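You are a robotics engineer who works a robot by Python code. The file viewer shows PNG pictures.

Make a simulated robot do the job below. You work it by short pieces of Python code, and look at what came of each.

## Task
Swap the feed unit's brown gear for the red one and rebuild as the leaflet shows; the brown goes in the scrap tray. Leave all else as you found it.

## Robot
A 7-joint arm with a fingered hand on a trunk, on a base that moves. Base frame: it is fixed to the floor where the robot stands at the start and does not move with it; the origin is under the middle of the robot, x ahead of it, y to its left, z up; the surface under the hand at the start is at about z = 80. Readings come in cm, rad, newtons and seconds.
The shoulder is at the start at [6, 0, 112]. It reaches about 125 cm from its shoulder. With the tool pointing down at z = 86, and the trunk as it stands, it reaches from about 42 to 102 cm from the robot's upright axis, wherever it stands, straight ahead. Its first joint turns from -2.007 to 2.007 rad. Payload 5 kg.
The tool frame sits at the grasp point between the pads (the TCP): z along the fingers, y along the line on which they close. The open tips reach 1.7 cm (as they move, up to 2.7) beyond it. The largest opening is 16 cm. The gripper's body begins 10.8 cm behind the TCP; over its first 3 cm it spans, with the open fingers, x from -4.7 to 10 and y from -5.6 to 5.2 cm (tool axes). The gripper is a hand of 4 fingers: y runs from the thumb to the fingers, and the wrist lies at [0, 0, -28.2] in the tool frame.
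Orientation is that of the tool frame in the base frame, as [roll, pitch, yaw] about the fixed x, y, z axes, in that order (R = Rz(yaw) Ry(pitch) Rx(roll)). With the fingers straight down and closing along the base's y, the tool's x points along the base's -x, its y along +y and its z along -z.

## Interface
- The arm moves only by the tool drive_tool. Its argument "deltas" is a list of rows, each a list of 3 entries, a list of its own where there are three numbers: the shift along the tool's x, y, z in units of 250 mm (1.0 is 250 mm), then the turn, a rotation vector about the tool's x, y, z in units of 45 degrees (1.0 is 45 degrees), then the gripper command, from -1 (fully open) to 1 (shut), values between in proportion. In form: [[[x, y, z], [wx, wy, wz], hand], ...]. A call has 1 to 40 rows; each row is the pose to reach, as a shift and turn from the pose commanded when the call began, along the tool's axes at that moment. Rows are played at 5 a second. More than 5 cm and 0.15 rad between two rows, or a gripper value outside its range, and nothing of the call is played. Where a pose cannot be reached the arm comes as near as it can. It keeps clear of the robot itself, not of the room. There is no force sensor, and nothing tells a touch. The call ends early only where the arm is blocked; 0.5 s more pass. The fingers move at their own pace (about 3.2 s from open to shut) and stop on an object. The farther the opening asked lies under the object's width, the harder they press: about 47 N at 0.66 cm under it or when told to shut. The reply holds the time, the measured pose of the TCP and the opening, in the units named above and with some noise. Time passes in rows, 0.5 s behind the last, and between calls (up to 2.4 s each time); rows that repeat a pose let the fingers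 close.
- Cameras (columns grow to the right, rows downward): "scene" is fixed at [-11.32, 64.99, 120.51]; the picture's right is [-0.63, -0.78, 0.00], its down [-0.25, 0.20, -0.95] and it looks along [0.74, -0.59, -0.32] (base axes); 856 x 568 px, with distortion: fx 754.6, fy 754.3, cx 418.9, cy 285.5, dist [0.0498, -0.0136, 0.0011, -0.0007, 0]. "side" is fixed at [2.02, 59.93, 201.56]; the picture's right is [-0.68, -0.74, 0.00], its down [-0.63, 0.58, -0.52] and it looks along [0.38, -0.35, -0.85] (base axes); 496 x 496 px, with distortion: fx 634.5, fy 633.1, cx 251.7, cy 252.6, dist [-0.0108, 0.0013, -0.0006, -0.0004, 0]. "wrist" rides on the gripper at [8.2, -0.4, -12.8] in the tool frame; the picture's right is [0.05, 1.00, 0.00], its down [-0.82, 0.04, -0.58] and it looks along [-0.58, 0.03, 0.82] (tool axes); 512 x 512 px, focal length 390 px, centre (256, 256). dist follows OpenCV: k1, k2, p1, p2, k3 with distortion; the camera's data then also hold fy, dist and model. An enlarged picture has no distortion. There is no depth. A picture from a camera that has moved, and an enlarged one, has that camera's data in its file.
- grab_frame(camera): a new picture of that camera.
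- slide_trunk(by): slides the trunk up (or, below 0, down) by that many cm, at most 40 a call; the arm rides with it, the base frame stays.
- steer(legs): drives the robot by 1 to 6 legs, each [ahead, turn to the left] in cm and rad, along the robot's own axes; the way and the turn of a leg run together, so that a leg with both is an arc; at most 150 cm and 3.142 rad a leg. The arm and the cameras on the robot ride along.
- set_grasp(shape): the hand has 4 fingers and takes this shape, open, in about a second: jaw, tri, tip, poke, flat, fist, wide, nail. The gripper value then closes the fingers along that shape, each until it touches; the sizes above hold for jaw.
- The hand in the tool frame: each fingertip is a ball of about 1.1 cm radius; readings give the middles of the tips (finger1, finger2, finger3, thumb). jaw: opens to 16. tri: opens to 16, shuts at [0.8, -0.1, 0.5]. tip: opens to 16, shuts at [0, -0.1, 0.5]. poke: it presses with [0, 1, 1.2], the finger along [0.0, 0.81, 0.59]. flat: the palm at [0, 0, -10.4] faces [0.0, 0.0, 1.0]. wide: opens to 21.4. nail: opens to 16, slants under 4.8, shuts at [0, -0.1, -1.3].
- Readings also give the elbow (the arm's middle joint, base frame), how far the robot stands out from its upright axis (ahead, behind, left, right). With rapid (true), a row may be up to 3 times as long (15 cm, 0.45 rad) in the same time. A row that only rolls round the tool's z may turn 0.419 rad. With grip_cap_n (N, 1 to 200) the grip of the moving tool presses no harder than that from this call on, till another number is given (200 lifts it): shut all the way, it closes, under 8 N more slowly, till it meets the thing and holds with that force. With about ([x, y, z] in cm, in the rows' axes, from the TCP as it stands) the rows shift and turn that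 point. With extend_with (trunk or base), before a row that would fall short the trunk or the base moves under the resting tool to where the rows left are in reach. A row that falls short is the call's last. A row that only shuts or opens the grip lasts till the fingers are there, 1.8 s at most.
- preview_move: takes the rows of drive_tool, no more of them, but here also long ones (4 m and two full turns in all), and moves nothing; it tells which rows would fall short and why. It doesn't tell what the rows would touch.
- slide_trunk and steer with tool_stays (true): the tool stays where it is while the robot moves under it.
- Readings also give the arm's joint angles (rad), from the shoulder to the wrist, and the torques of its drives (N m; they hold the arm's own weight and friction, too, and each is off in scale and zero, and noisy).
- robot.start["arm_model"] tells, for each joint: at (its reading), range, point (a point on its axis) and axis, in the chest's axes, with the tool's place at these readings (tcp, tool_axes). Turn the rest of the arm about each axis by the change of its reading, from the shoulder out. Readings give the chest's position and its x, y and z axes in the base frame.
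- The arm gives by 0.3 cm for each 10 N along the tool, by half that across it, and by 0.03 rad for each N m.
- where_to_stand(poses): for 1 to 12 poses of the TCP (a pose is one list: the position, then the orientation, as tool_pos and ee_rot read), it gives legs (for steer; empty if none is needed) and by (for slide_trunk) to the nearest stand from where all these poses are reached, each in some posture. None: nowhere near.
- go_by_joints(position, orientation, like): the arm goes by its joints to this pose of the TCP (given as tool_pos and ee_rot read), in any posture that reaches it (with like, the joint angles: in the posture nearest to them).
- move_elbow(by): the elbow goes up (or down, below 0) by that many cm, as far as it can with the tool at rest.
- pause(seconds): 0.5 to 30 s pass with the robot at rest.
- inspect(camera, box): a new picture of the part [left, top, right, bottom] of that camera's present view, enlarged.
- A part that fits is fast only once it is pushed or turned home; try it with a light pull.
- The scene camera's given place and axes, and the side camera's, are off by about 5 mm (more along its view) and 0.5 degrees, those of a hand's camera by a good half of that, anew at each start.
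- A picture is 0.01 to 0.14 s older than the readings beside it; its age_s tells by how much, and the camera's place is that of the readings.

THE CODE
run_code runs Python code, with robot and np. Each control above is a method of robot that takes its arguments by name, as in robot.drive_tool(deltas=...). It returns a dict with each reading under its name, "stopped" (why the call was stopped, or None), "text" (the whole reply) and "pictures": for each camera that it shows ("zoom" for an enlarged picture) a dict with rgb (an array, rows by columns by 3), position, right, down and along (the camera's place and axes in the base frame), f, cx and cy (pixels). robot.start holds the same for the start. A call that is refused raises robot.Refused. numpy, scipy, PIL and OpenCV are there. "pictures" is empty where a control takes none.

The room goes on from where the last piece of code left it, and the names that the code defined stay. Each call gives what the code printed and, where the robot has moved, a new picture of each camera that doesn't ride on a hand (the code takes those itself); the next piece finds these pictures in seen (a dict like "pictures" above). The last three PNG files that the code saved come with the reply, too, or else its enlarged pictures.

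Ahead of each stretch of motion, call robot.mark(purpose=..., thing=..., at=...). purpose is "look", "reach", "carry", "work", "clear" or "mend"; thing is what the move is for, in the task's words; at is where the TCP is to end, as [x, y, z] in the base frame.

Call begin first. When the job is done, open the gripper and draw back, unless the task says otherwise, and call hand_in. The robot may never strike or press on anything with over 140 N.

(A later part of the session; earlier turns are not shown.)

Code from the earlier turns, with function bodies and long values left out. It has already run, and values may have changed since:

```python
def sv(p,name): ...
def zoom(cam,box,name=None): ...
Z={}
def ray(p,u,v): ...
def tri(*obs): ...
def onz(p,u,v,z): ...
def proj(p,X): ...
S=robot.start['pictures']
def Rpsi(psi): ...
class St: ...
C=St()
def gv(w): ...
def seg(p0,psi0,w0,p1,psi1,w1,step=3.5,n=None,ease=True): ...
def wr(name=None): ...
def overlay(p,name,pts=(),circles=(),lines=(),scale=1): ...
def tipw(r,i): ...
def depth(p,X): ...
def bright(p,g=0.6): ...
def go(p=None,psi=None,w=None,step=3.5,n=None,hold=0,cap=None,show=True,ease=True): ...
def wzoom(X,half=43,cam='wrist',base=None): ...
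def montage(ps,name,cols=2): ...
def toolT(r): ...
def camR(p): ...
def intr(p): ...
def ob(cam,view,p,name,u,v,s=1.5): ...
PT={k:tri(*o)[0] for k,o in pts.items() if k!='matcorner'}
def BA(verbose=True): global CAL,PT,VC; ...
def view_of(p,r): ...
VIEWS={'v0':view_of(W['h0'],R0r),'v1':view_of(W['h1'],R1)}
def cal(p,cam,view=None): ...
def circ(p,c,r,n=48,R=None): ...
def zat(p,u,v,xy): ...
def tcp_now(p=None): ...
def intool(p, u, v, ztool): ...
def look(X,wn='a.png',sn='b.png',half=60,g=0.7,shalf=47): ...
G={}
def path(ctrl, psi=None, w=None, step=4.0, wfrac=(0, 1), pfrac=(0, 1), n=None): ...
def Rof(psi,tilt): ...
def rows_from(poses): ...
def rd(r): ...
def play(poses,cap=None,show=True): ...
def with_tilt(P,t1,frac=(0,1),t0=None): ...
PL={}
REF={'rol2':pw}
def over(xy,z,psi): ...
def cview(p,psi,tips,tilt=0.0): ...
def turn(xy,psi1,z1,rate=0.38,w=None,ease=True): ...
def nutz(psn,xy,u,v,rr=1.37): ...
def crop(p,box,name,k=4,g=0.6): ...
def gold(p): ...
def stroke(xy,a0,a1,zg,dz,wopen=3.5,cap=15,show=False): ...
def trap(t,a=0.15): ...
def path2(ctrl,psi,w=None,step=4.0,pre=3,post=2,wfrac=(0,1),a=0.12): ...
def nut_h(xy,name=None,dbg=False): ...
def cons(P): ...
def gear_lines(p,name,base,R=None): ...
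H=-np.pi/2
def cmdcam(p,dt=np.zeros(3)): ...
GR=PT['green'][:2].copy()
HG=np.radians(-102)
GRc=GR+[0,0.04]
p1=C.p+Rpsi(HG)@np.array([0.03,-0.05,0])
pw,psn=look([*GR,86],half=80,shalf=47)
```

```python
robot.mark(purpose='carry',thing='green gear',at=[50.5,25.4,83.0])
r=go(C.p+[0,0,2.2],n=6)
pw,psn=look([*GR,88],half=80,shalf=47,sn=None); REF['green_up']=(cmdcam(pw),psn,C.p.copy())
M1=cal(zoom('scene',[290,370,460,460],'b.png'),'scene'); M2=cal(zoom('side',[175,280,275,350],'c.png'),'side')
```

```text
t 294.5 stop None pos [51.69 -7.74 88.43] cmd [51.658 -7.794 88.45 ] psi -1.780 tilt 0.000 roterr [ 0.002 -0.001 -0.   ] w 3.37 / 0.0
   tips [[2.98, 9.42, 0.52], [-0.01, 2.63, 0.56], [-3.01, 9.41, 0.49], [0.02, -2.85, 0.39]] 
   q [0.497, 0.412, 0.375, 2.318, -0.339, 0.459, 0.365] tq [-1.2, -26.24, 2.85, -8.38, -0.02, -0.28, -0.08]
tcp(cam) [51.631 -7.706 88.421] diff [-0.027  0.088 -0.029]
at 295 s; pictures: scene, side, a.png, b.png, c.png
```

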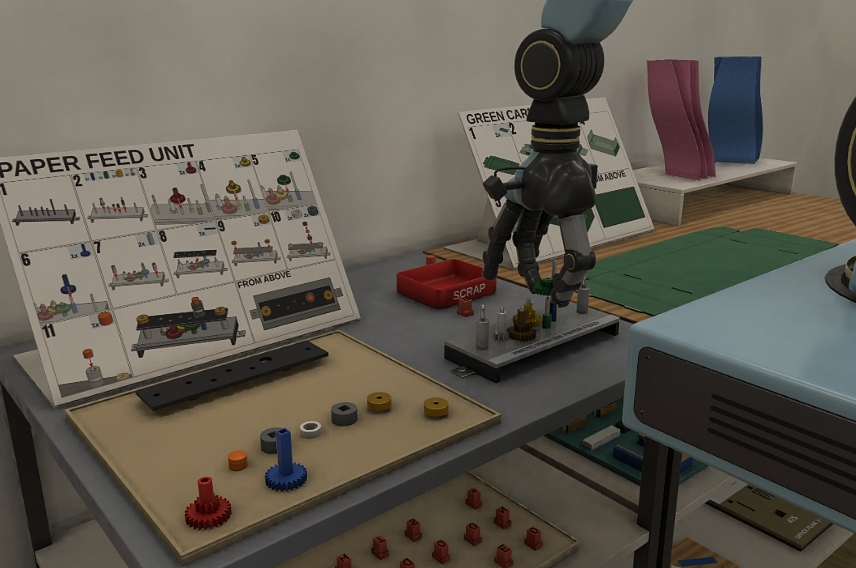

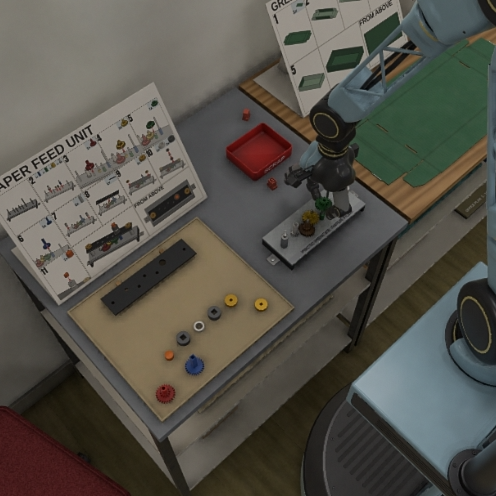

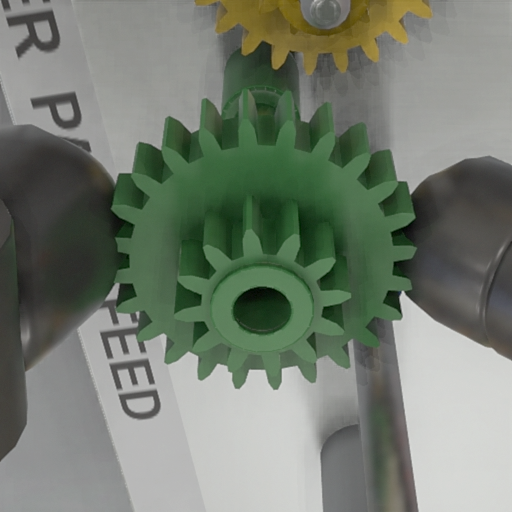

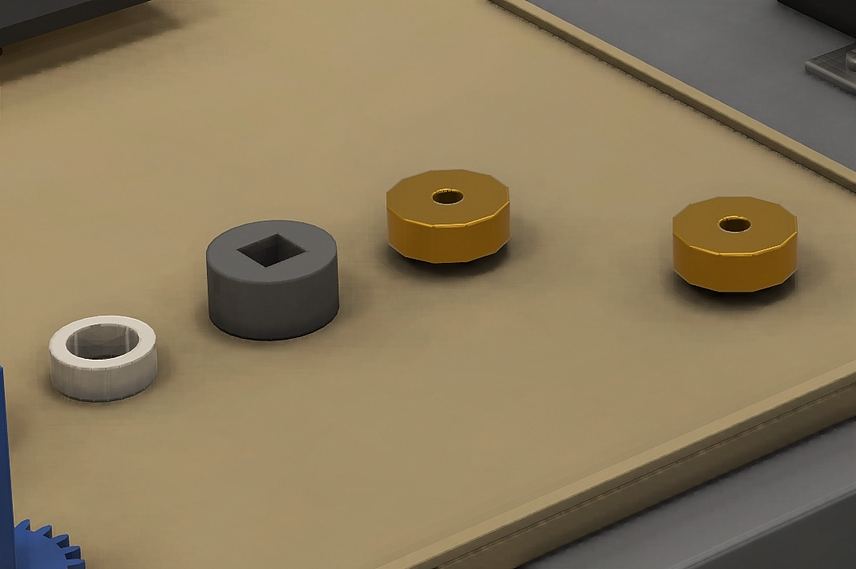

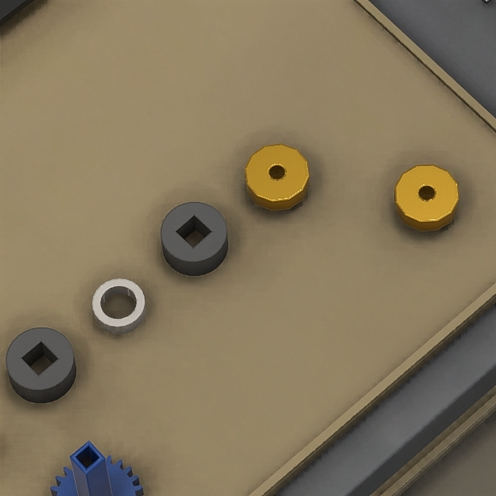

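```python
for k,a,b in [('spacer',(103,341),(119,303)),('rol1',(272,250),(193,231)),('nutR',(448,196),(277,172)),('nutL',(735,224),(427,192))]:
    PL[k]=tri((M1,*a),(M2,*b)); print(k,PL[k])
# gear centre in the tool frame (hub top is 1.8 above its underside, which was 0.87 under the TCP)
gc=intool(REF['green_up'][0],262,309,-0.93); print(gc)
tgt=np.array([*PL['rol1'][0][:2],83.6])-Rpsi(H)@np.array([gc[0],gc[1],0])
r=play(path([[51.7,-7.8,91.5],[51.5,5,92],[*tgt[:2],90],tgt],psi=H,step=3.6,pfrac=(0.1,0.7)))
pw,psn=look([*tgt[:2],83],half=80,shalf=55)
```

```text
spacer (array([50.252, 29.876, 81.686]), [0.003, 0.003])
rol1 (array([50.443, 25.561, 82.238]), [0.017, 0.017])
nutR (array([50.165, 21.094, 82.156]), [0.0, 0.0])
nutL (array([45.155, 17.047, 82.121]), [0.01, 0.01])
[-0.045  0.04  -0.93 ]
t 298.2 stop None pos [50.38 25.8  83.66] cmd [50.403 25.605 83.6  ] psi -1.571 tilt 0.000 roterr [0.003 0.003 0.   ] w 3.37 / 0.0
   tips [[2.98, 9.42, 0.52], [-0.01, 2.63, 0.56], [-3.01, 9.41, 0.49], [0.02, -2.85, 0.39]] 
   q [-0.195, 0.574, 0.382, 2.201, -0.48, 0.445, 0.958] tq [-2.06, -30.83, 3.61, -7.24, -0.23, -0.31, 0.09]
tcp(cam) [50.311 25.729 83.625] diff [-0.092  0.124  0.025]
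at 298 s; pictures: scene, side, a.png, b.png
```

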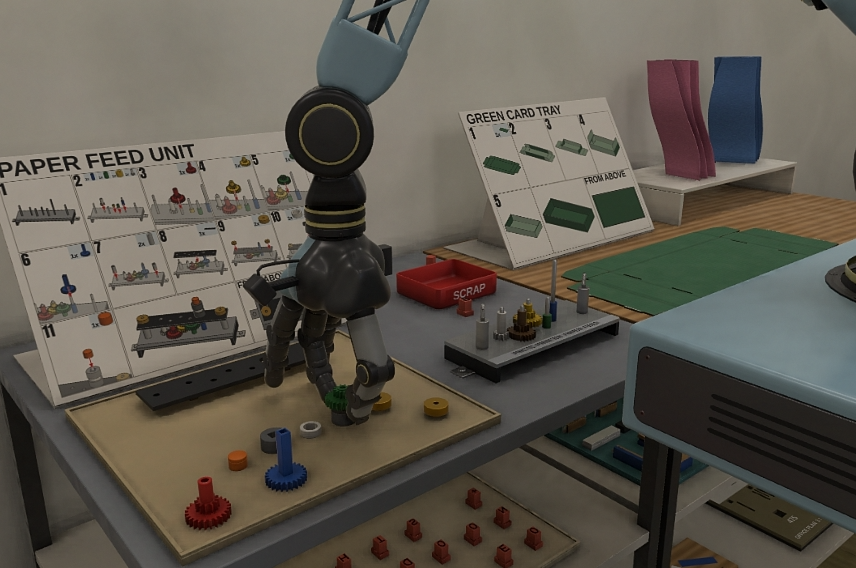

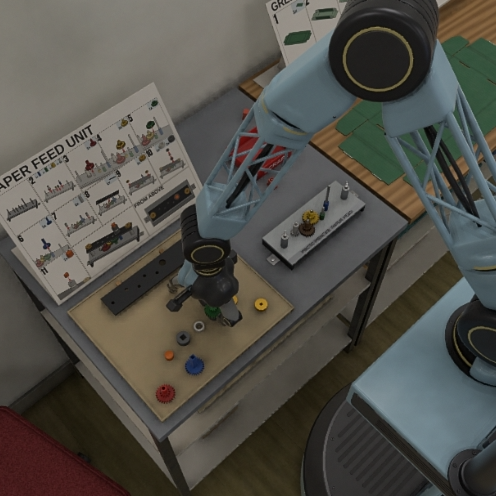

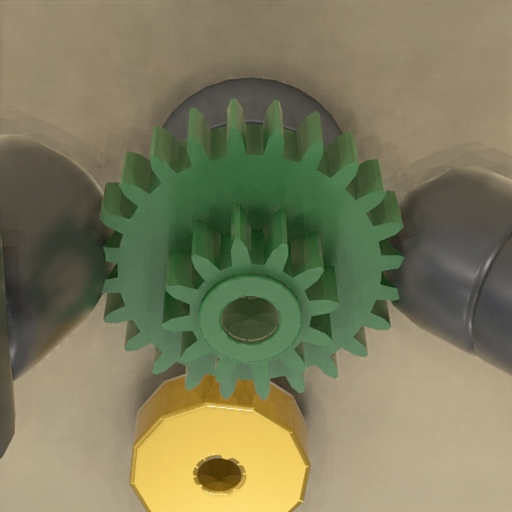

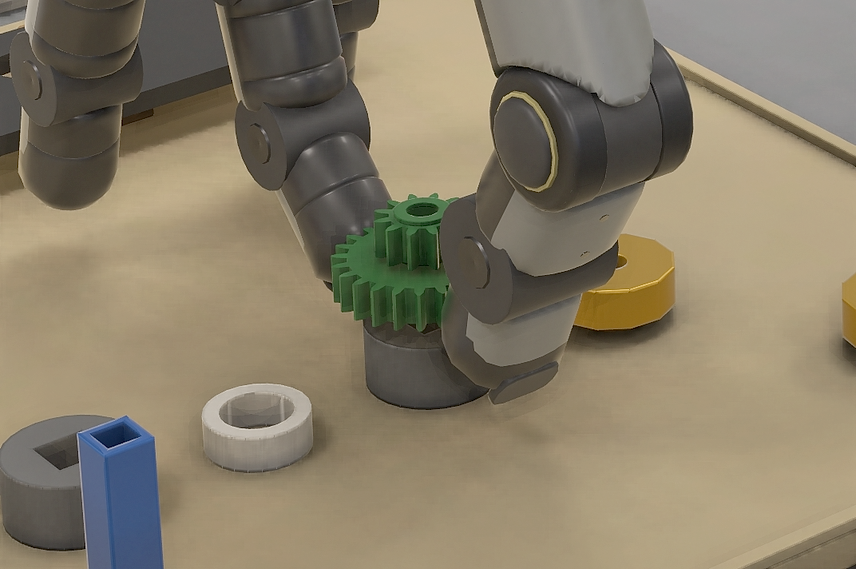

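```python
VIEWS['v14']=cview(C.p,C.psi,r['fingertips'])
ob('wrist','v14',pw,'m_nutR',219,474,1.5); ob('scene',None,M1,'m_nutR',448,196,1.0); ob('side',None,M2,'m_nutR',277,172,1.0); PT['m_nutR']=PL['nutR'][0]
ob('wrist','v14',pw,'g14',250,318,1.5); ob('scene',None,psn,'g14',422,210,1.2); PT['g14']=np.array([50.4,25.56,84.5])
BA(verbose=False); SB=cal(S['scene'],'scene'); TB=cal(S['side'],'side')
print(PT['m_nutR'],PT['g14'],VC['v14'][0]-C.p,PT['green'],CAL['mount'][0])
M1=cal(M1,'scene'); M2=cal(M2,'side')
for k,a,b in [('spacer',(103,341),(119,303)),('rol1',(272,250),(193,231)),('nutR',(448,196),(277,172)),('nutL',(735,224),(427,192))]:
    PL[k]=tri((M1,*a),(M2,*b)); print(k,PL[k])
dz=(PT['g14'][2]-1.8)-PL['rol1'][0][2]; print('gap',dz)
r=go(C.p-[0,0,dz],n=3,show=True)
G['green_mat']=(C.p.copy(),C.psi)
```

```text
[50.158 21.12  82.137] [50.448 25.655 84.688] [ 0.003 -0.012  0.009] [51.577 -7.837 86.881] [  7.874  -0.178 -12.891]
spacer (array([50.246, 29.904, 81.664]), [0.003, 0.003])
rol1 (array([50.438, 25.586, 82.216]), [0.017, 0.017])
nutR (array([50.161, 21.117, 82.135]), [0.001, 0.001])
nutL (array([45.148, 17.066, 82.101]), [0.009, 0.009])
gap 0.672151362319056
t 299.0 stop None pos [50.41 25.68 82.99] cmd [50.403 25.605 82.928] psi -1.571 tilt 0.000 roterr [0.003 0.003 0.   ] w 3.37 / 0.0
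   tips [[2.98, 9.42, 0.52], [-0.01, 2.63, 0.56], [-3.01, 9.41, 0.49], [0.02, -2.85, 0.39]] 
   q [-0.208, 0.586, 0.37, 2.201, -0.489, 0.431, 0.967] tq [-2.08, -31.76, 3.75, -6.79, -0.15, -0.47, 0.07]
at 299 s; pictures: scene, side
```

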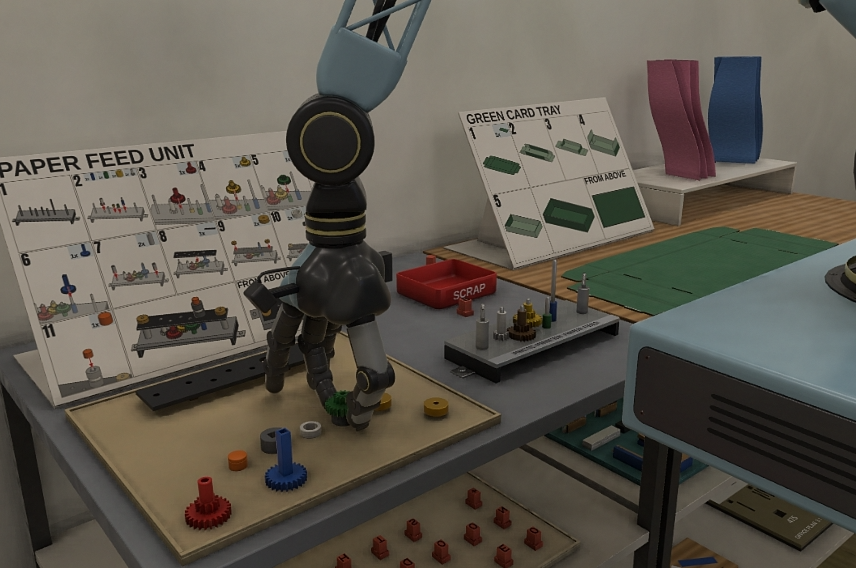

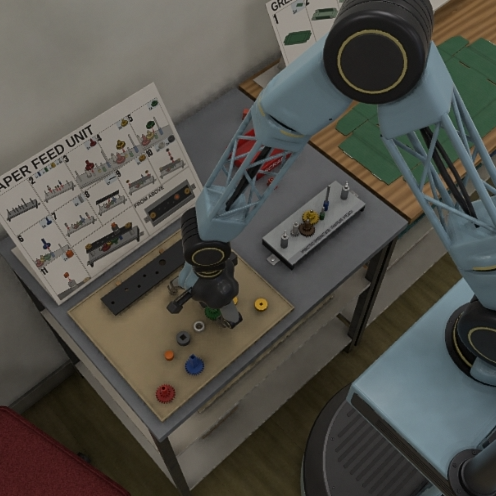

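```python
robot.mark(purpose='clear',thing='green gear',at=[50.4,25.6,88])
r=go(w=4.7,n=1,show=False)
YE=PT['yellow'][:2].copy(); PC=np.array([-0.03,-0.07,0])
robot.mark(purpose='reach',thing='yellow gear',at=[52.87,-5.36,84.47])
r=play(path([[50.4,25.6,88],[50.6,21,92.5],[52.8,2,93],over(YE,92,H),over(YE,88,H),over(YE,84.47,H)]))
pw,psn=look([*YE,84.3],half=80,shalf=47)
zoom('scene',[290,370,410,450],'c.png')
```

```text
t 304.6 stop None pos [52.89 -5.23 84.41] cmd [52.874 -5.347 84.47 ] psi -1.571 tilt 0.000 roterr [-0.005  0.001 -0.001] w 4.68 / 4.7
   tips [[3.08, 12.6, -1.51], [0.02, 3.41, 0.48], [-2.96, 12.47, -1.57], [0.01, -3.61, 0.45]] 
   q [0.419, 0.508, 0.354, 2.3, -0.457, 0.4, 0.319] tq [-2.07, -28.95, 2.63, -5.99, -0.02, -0.27, 0.02]
tcp(cam) [52.845 -5.135 84.386] diff [-0.029  0.212 -0.084]
at 305 s; pictures: scene, side, a.png, b.png, c.png
```

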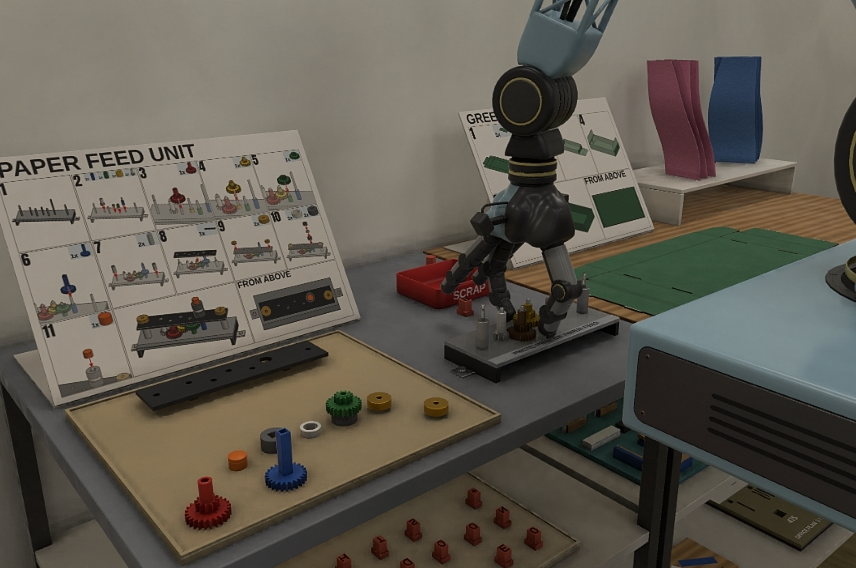

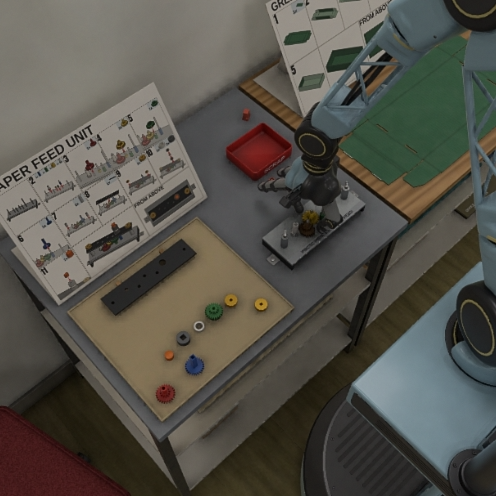

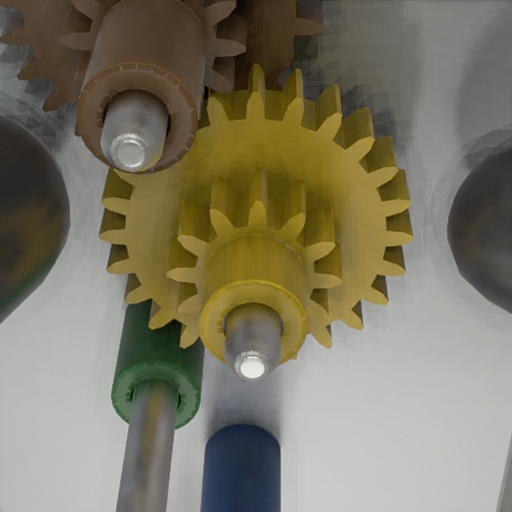

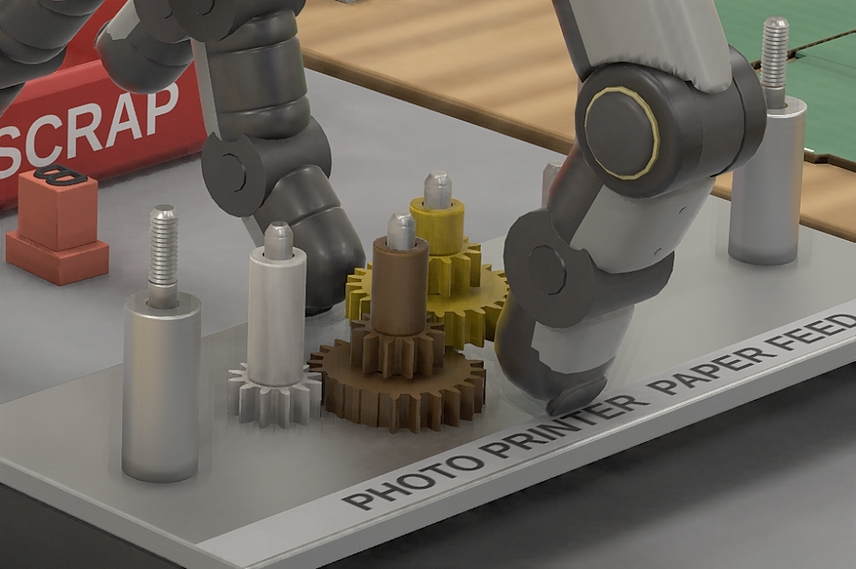

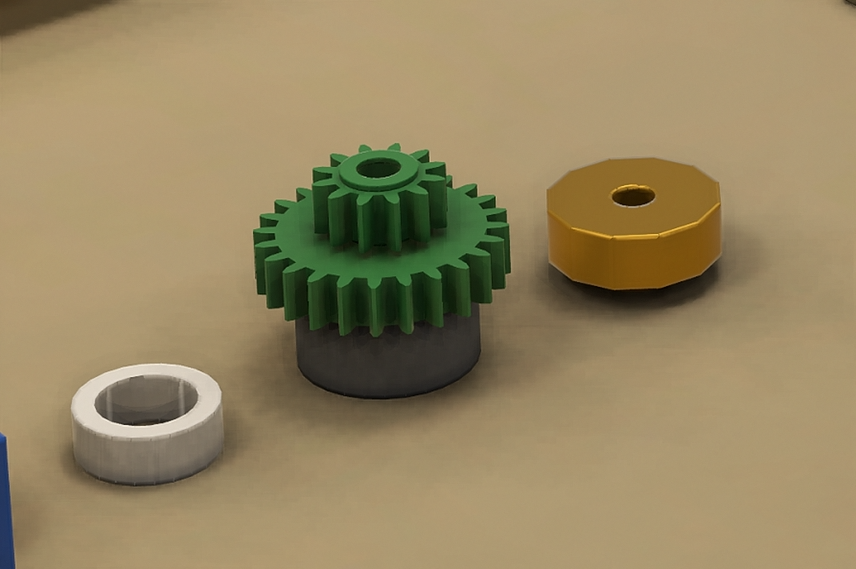

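```python
VIEWS['v15']=cview(C.p,C.psi,r['fingertips']); ob('wrist','v15',pw,'yellow',252,367,1.0); ob('wrist','v15',pw,'brown',129,153,1.0)
print(intool(pw,252,367,-2.42))
r=go(w=0,n=1,cap=12)
G['yellow']=(C.p.copy(),C.psi)
pw,psn=look([*YE,84.3],half=80,shalf=47,wn='c.png',sn=None); REF['yellow']=(cmdcam(pw),psn)
robot.mark(purpose='carry',thing='yellow gear',at=[50.4,34.1,83.1])
r=go(C.p+[0,0,4.1],n=9)
pw,psn=look([*YE,88.3],half=80,shalf=47); REF['yellow_up']=(cmdcam(pw),psn,C.p.copy())
M3=cal(wzoom([50.4,34,82],47,'scene',SB),'scene'); M4=cal(wzoom([50.4,34,82],41,'side',TB),'side')
```

```text
[-0.036 -0.052 -2.42 ]
t 305.3 stop None pos [52.87 -5.2  84.43] cmd [52.874 -5.347 84.47 ] psi -1.571 tilt 0.000 roterr [-0.005  0.003  0.001] w 3.54 / 0.0
   tips [[3.08, 12.6, -1.51], [0.05, 2.9, 0.58], [-2.96, 12.47, -1.57], [0.02, -3.08, 0.39]] 
   q [0.419, 0.508, 0.354, 2.3, -0.457, 0.401, 0.318] tq [-1.18, -29.81, 2.49, -6.78, -0.01, -0.39, -0.04]
tcp(cam) [52.838 -5.106 84.426] diff [-0.036  0.241 -0.044]
t 307.5 stop None pos [52.85 -5.18 88.54] cmd [52.874 -5.347 88.57 ] psi -1.571 tilt 0.000 roterr [-0.005  0.001  0.001] w 3.34 / 0.0
   tips [[3.0, 9.57, 0.36], [0.03, 2.65, 0.53], [-2.96, 9.5, 0.47], [-0.02, -2.85, 0.41]] 
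   q [0.48, 0.429, 0.422, 2.295, -0.384, 0.483, 0.25] tq [-0.72, -27.51, 2.5, -8.12, -0.04, -0.15, -0.11]
tcp(cam) [52.873 -5.323 88.557] diff [-0.001  0.024 -0.013]
at 307 s; pictures: scene, side, c.png, a.png, b.png
```

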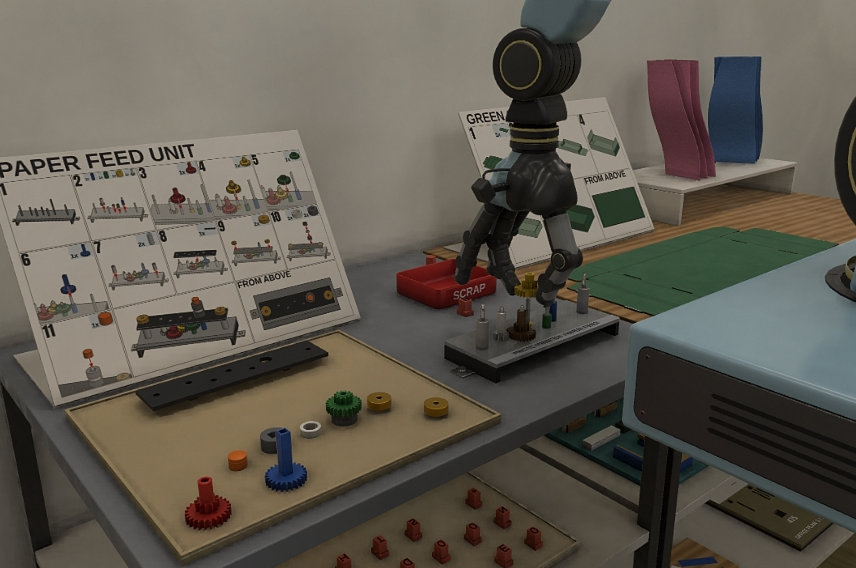

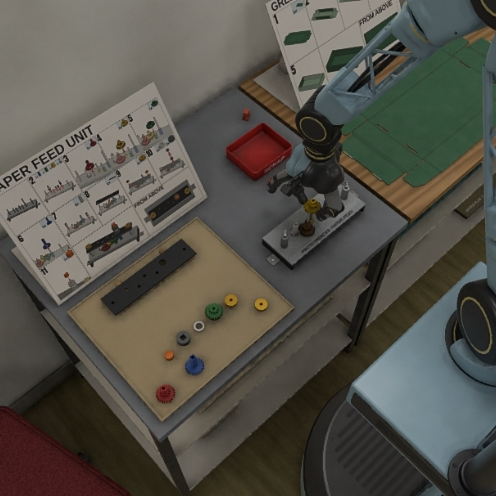

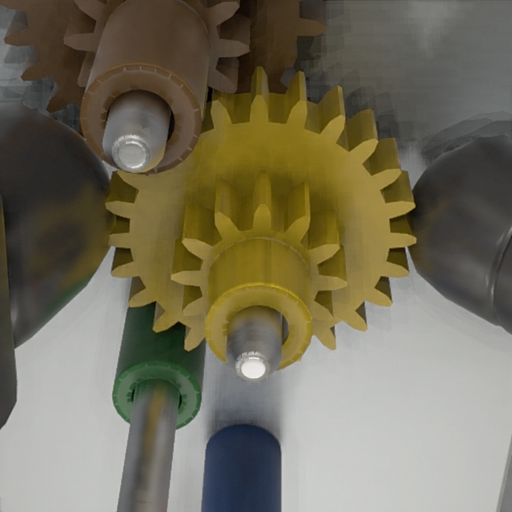

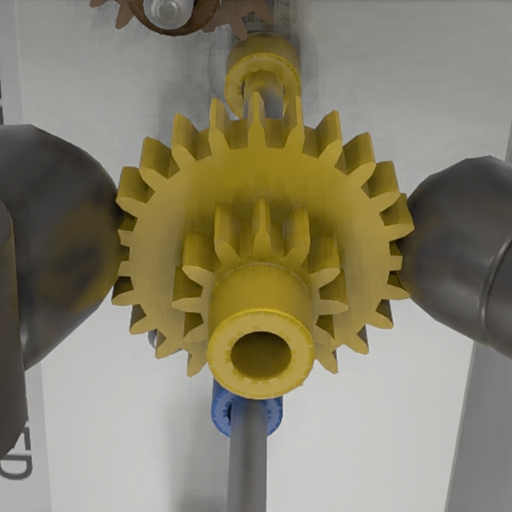

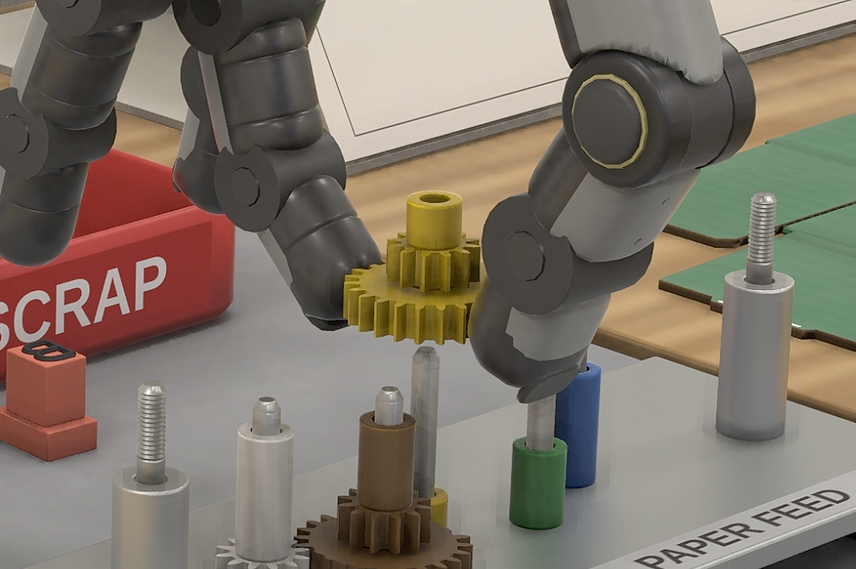

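```python
PL['rol2']=(onz(M2,39.5,358,82.22),0); print(PL['rol2'])
X=tri((cmdcam(pw),261,354),(psn,434,198)); print(X); gc=Rpsi(H).T@(X[0]-C.p); print(gc)
HY=np.radians(-65)
tgt=np.array([*PL['rol2'][0][:2],82.216+2.7+gc[2]])-Rpsi(HY)@np.array([gc[0],gc[1],0]); print(tgt)
r=play(path([[52.8,-5.3,92],[52,8,92.5],[*tgt[:2],91],tgt+[0,0,4],tgt+[0,0,0.02]],psi=HY,step=3.6,pfrac=(0.1,0.6)))
G['yellow_mat']=(C.p.copy(),C.psi)
pw,psn=look([*tgt[:2],83],half=80,shalf=55)
```

```text
(array([50.346, 34.048, 82.22 ]), 0)
(array([52.899, -5.5  , 90.275]), [0.025, 0.025])
[-0.153  0.025 -1.705]
[50.258 34.175 83.211]
t 312.0 stop None pos [50.36 34.49 83.11] cmd [50.258 34.175 83.231] psi -1.134 tilt 0.000 roterr [-0.002  0.002 -0.   ] w 3.34 / 0.0
   tips [[3.01, 9.63, 0.48], [0.03, 2.65, 0.53], [-2.96, 9.5, 0.47], [-0.02, -2.85, 0.41]] 
   q [-0.271, 0.656, 0.473, 2.084, -0.578, 0.532, 0.731] tq [-1.59, -35.49, 4.51, -7.68, -0.14, -0.38, -0.02]
tcp(cam) [50.23  34.338 83.091] diff [-0.028  0.162 -0.14 ]
at 312 s; pictures: scene, side, a.png, b.png
```

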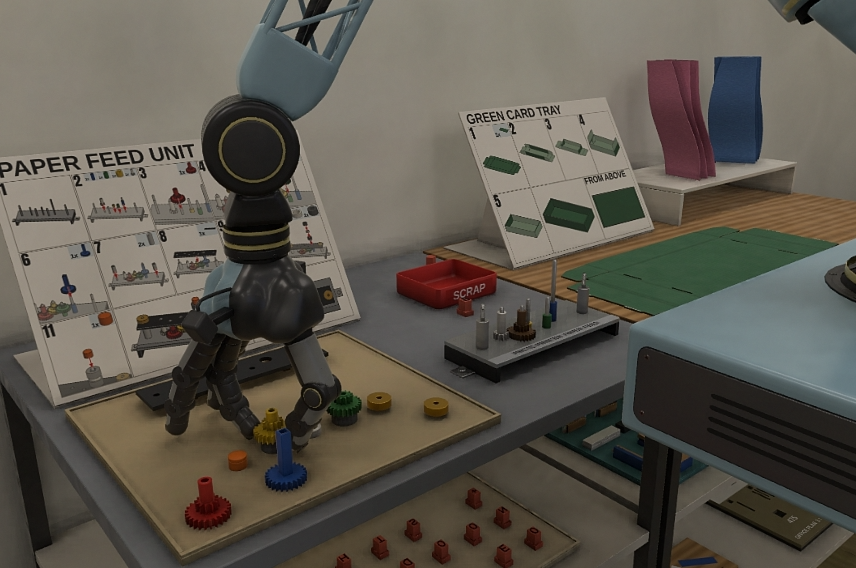

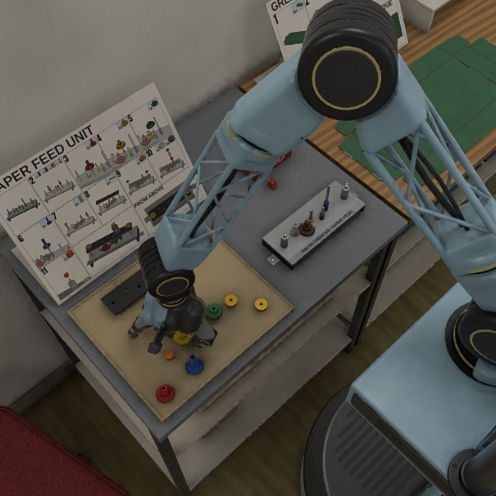

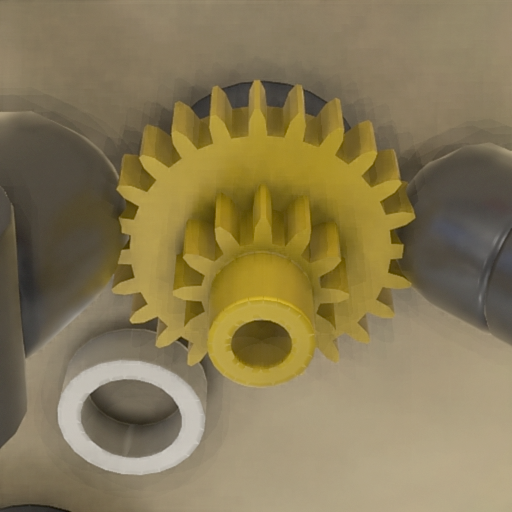

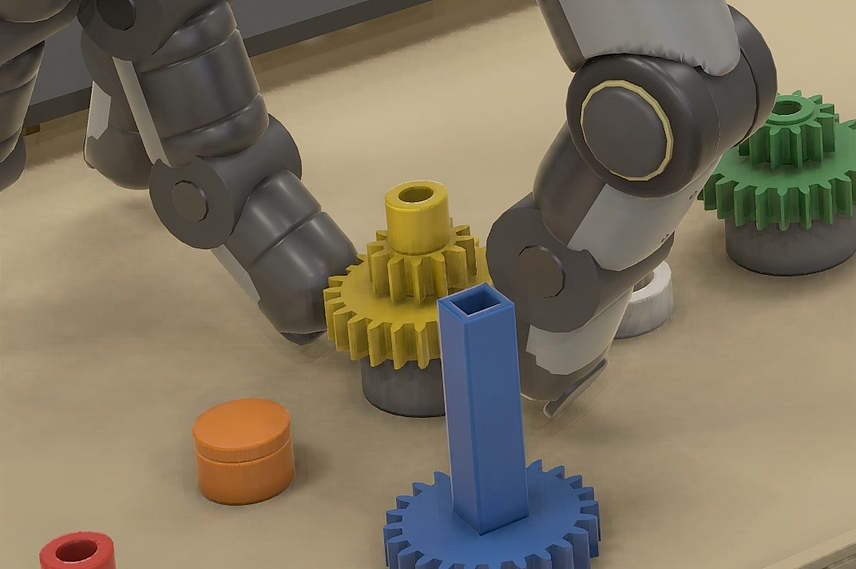

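```python
robot.mark(purpose='clear',thing='yellow gear',at=[50.3,34.2,89])
r=go(w=4.6,n=1,show=False)
BR=PT['brown'][:2].copy(); PC=np.array([0.0,-0.12,0])
robot.mark(purpose='reach',thing='brown gear',at=[51.68,-2.93,86.0])
r=play(path([[*C.p[:2],89],[50.6,28,93],[51.6,4,93],over(BR,92,H),over(BR,88.5,H),over(BR,86.0,H)],psi=H,w=2.3,pfrac=(0.25,0.7),wfrac=(0.3,0.7)))
pw,psn=look([*BR,85],half=80,shalf=47)
T1=cal(zoom('scene',[385,235,505,315],'c.png'),'scene')
t5=cal(Z['t5'],'side')
```

```text
t 317.7 stop None pos [51.56 -2.67 86.07] cmd [51.685 -2.919 86.   ] psi -1.571 tilt 0.000 roterr [-0.002  0.002  0.001] w 2.25 / 2.3
   tips [[3.0, 12.49, -1.53], [-0.07, 2.15, 0.69], [-3.07, 12.56, -1.5], [-0.07, -2.38, 0.33]] 
   q [0.394, 0.463, 0.382, 2.334, -0.435, 0.412, 0.351] tq [-2.33, -28.02, 2.81, -6.82, -0.13, -0.41, 0.01]
tcp(cam) [51.688 -2.869 85.901] diff [ 0.002  0.05  -0.099]
at 318 s; pictures: scene, side, a.png, b.png, c.png
```

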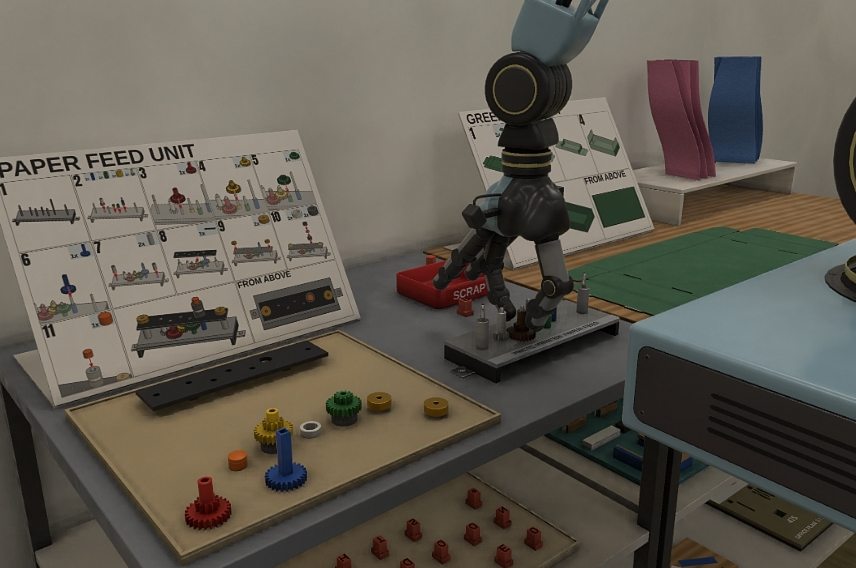

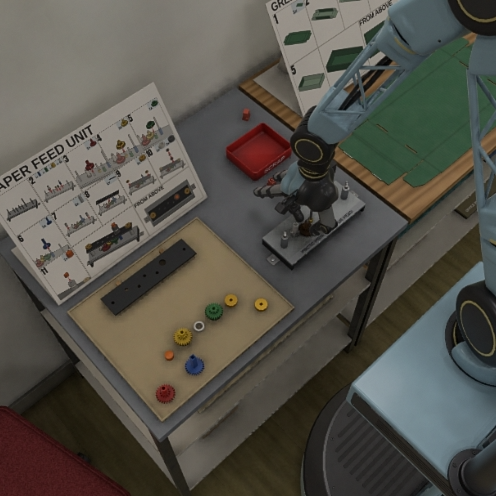

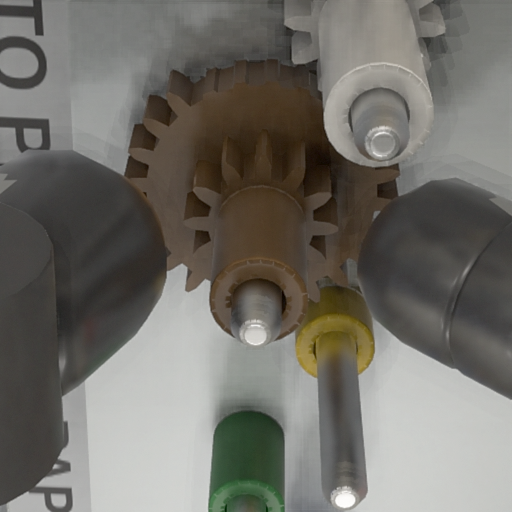

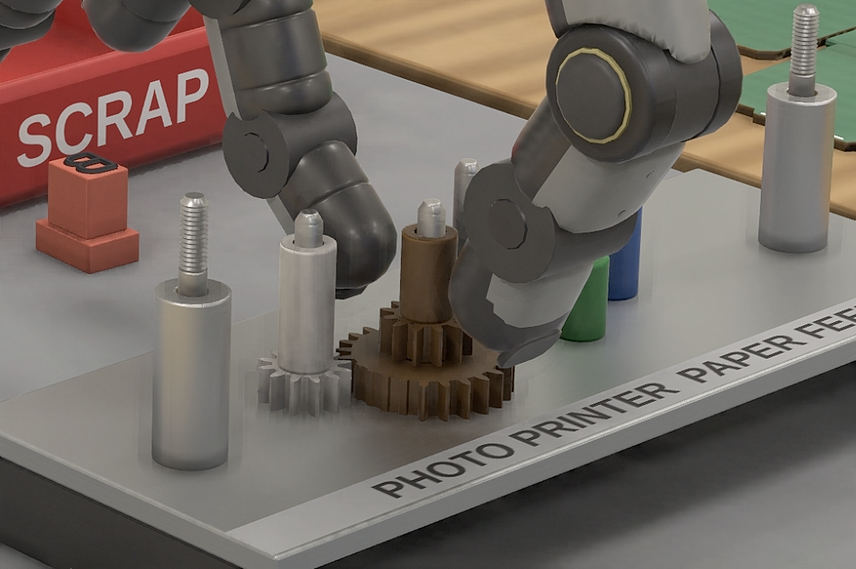

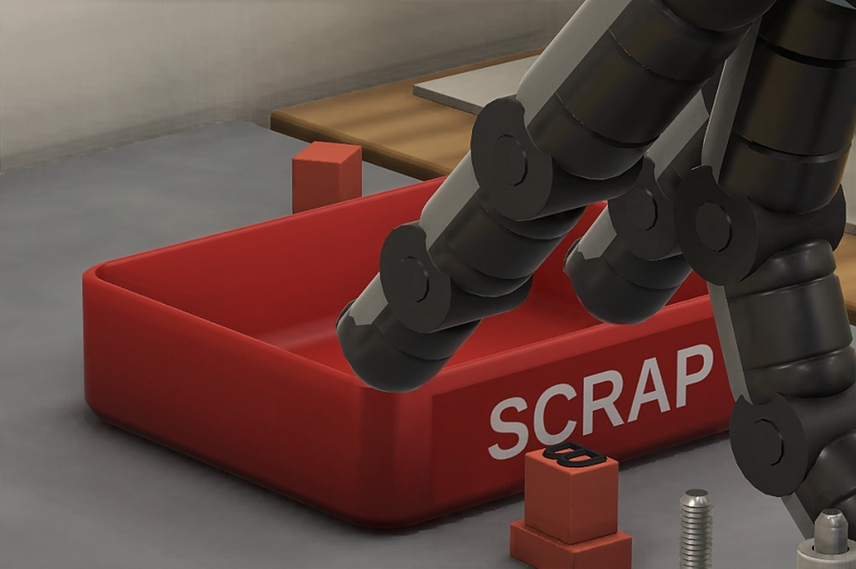

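```python
T1=cal(T1,'scene')
print('stamp2',tri((T1,327,151),(t5,172,34)),'stampB',tri((T1,574,459),(t5,316,413)),'trayFL',tri((T1,86,272),(t5,61,240)))
for uv in [(262,97),(424,220),(222,374),(61,240)]: print(onz(t5,*uv,83.7))
VIEWS['v16']=cview(C.p,C.psi,r['fingertips']); ob('wrist','v16',pw,'yellow',345,497,1.0); ob('wrist','v16',pw,'brown',255,334,1.0); ob('wrist','v16',pw,'white',381,144,1.0)
print(intool(pw,255,334,-0.89),intool(pw,262.5,262,0.5))
REF['brown0']=(cmdcam(pw),psn)
p1=C.p+[-0.03,0,0]
r=play([(p1,H,C.w),(p1,H,0.0)],cap=12)
G['brown']=(C.p.copy(),C.psi)
robot.mark(purpose='carry',thing='brown gear',at=[74.5,-10.8,84.3])
r=go(C.p+[0,0,5.0],n=10)
pw,psn=look([*BR,88.8],half=90,shalf=47); REF['brown_up']=(cmdcam(pw),psn,C.p.copy())
```

```text
stamp2 (array([ 87.915, -17.848,  82.352]), [0.006, 0.006]) stampB (array([67.323, -7.458, 82.239]), [0.013, 0.013]) trayFL (array([81.302, -5.172, 83.44 ]), [0.017, 0.017])
[ 81.298 -17.351  83.7  ]
[ 71.095 -17.612  83.7  ]
[70.805 -5.116 83.7  ]
[81.137 -5.015 83.7  ]
[-0.07  -0.081 -0.89 ] [ 0.082 -0.021  0.5  ]
t 319.3 stop None pos [51.53 -2.66 86.09] cmd [51.655 -2.919 86.   ] psi -1.571 tilt 0.000 roterr [-0.004  0.002  0.001] w 0.86 / 0.0
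   tips [[2.92, 11.22, -0.53], [-0.02, 1.36, 0.62], [-3.03, 11.27, -0.59], [0.01, -1.64, 0.39]] 
   q [0.394, 0.461, 0.382, 2.334, -0.435, 0.412, 0.351] tq [-1.09, -28.49, 2.07, -8.01, -0.22, -0.55, 0.06]
t 321.7 stop None pos [51.74 -2.79 91.12] cmd [51.655 -2.919 91.   ] psi -1.571 tilt 0.000 roterr [-0.004  0.002  0.001] w 0.87 / 0.0
   tips [[3.02, 10.36, 0.24], [-0.02, 1.36, 0.62], [-3.01, 9.98, 0.27], [0.01, -1.64, 0.39]] 
   q [0.471, 0.363, 0.464, 2.321, -0.333, 0.517, 0.258] tq [-1.64, -24.86, 1.89, -7.85, -0.18, -0.42, 0.02]
tcp(cam) [51.623 -3.045 90.908] diff [-0.033 -0.126 -0.092]
at 322 s; pictures: scene, side, a.png, b.png
```

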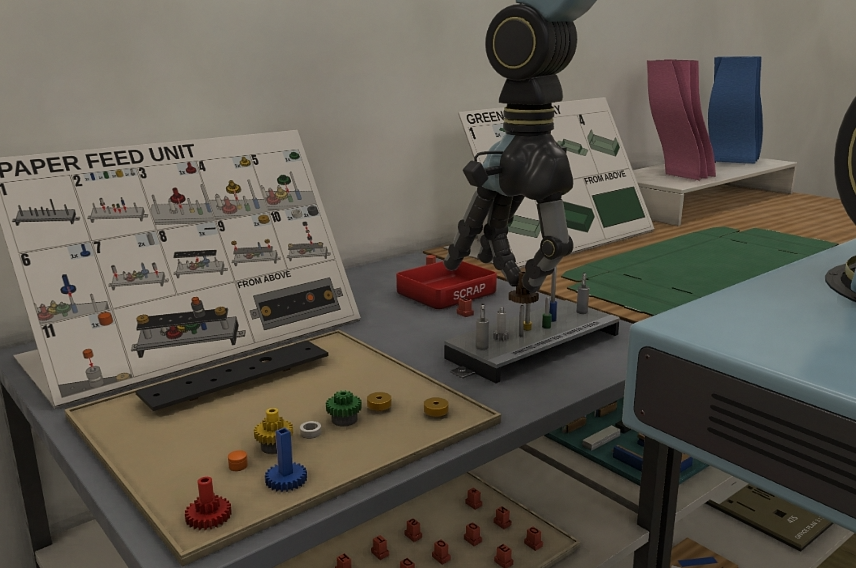

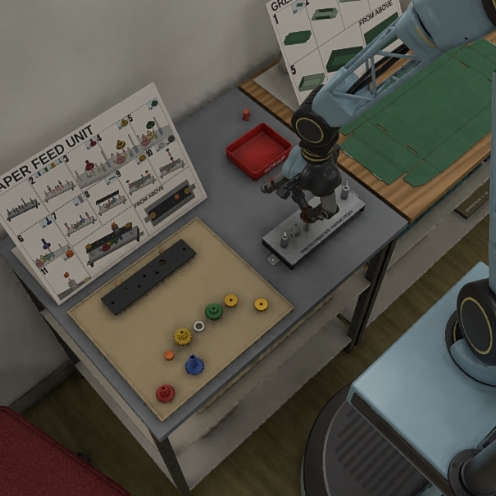

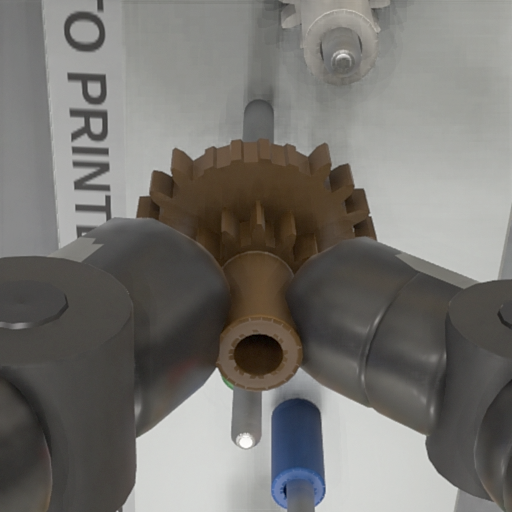

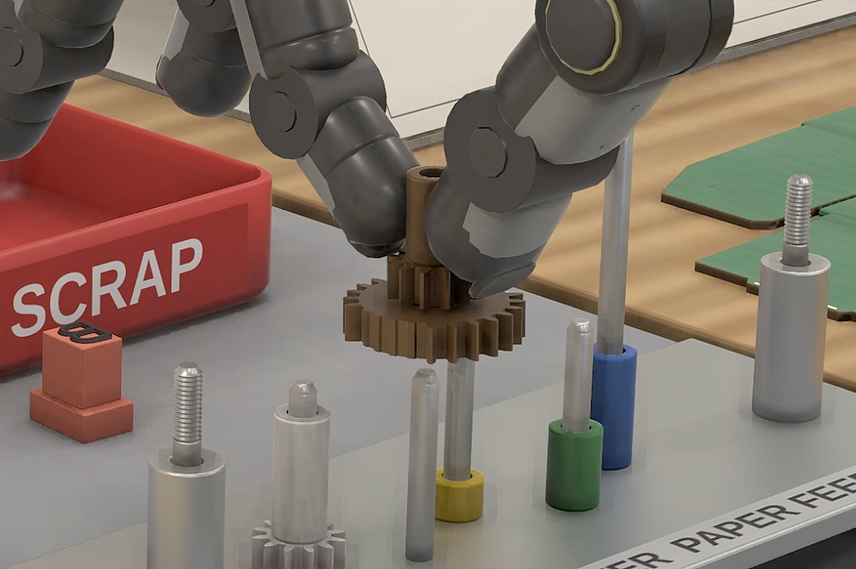

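```python
r=play(path([[52.5,-2.9,92.3],[66,-6,92.5],[76,-10.5,91],[76,-10.5,87],[76,-10.5,84.25]],step=3.6))
pw,psn=look([76,-10.5,82.5],half=140,shalf=60)
```

```text
t 325.0 stop None pos [ 76.08 -10.37  84.24] cmd [ 76.   -10.5   84.25] psi -1.571 tilt 0.000 roterr [-0.002  0.002  0.001] w 0.74 / 0.0
   tips [[3.01, 10.69, -0.03], [-0.02, 1.36, 0.62], [-2.99, 9.6, 0.4], [0.01, -1.64, 0.39]] 
   q [0.417, 0.806, 0.384, 1.672, -0.415, 0.745, 0.168] tq [-2.04, -44.38, 4.45, -9.97, -0.13, -0.41, 0.1]
tcp(cam) [ 76.031 -10.375  84.409] diff [0.031 0.125 0.159]
at 325 s; pictures: scene, side, a.png, b.png
```

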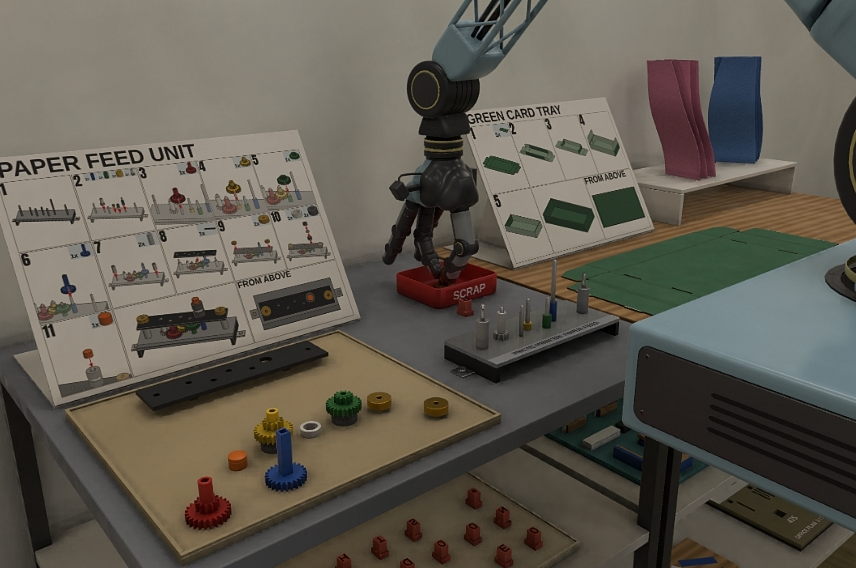

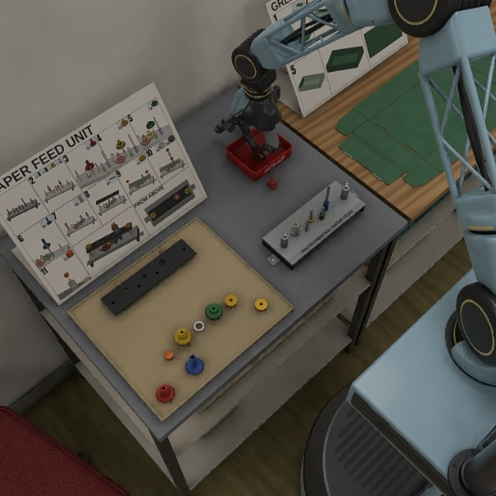

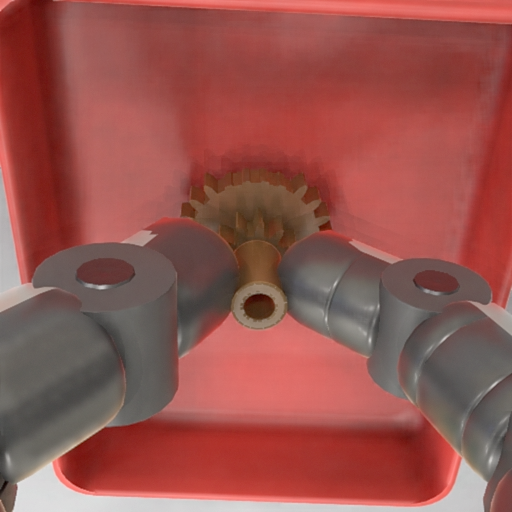

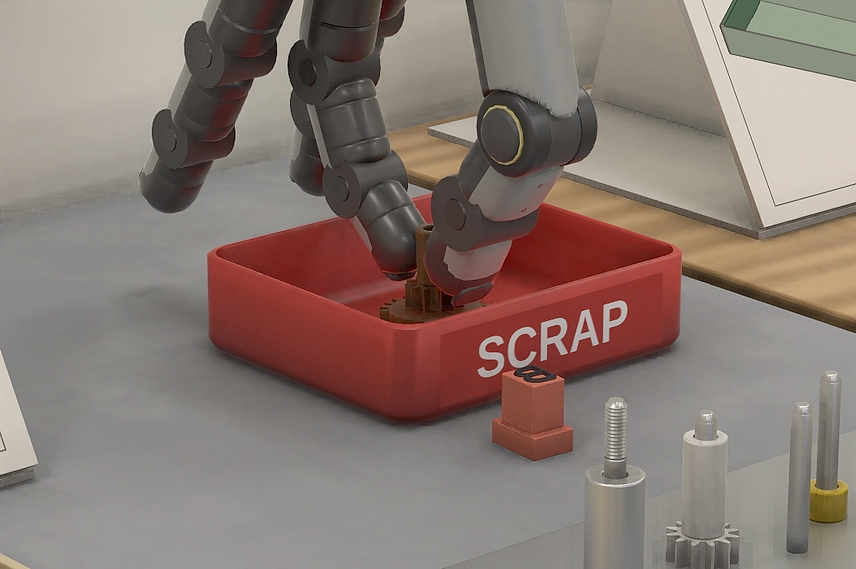

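```python
robot.mark(purpose='clear',thing='brown gear',at=[76,-10.5,91])
r=go(w=2.3,n=1,show=False)
RD=PT['red'][:2].copy()
robot.mark(purpose='reach',thing='red gear',at=[43.9,44.0,84.15])
r=play(path([[76,-10.5,92],[64,-8,96],[50,20,96],over(RD,94,H),over(RD,89,H),over(RD,86.6,H)],step=4.3))
pw,psn=look([*RD,83],half=80,shalf=55)
zoom('scene',[385,235,505,315],'c.png')
```

```text
t 332.5 stop None pos [43.78 44.28 86.45] cmd [43.883 44.058 86.6  ] psi -1.571 tilt 0.000 roterr [-0.004  0.002  0.001] w 2.14 / 2.3
   tips [[3.02, 12.49, -1.61], [-0.01, 2.16, 0.67], [-2.96, 12.46, -1.49], [-0.07, -2.42, 0.42]] 
   q [-0.485, 0.621, 0.468, 2.023, -0.476, 0.609, 1.276] tq [-2.83, -35.51, 5.14, -8.61, -0.27, -0.38, 0.04]
tcp(cam) [43.953 44.092 86.384] diff [ 0.071  0.034 -0.216]
at 333 s; pictures: scene, side, a.png, b.png, c.png
```

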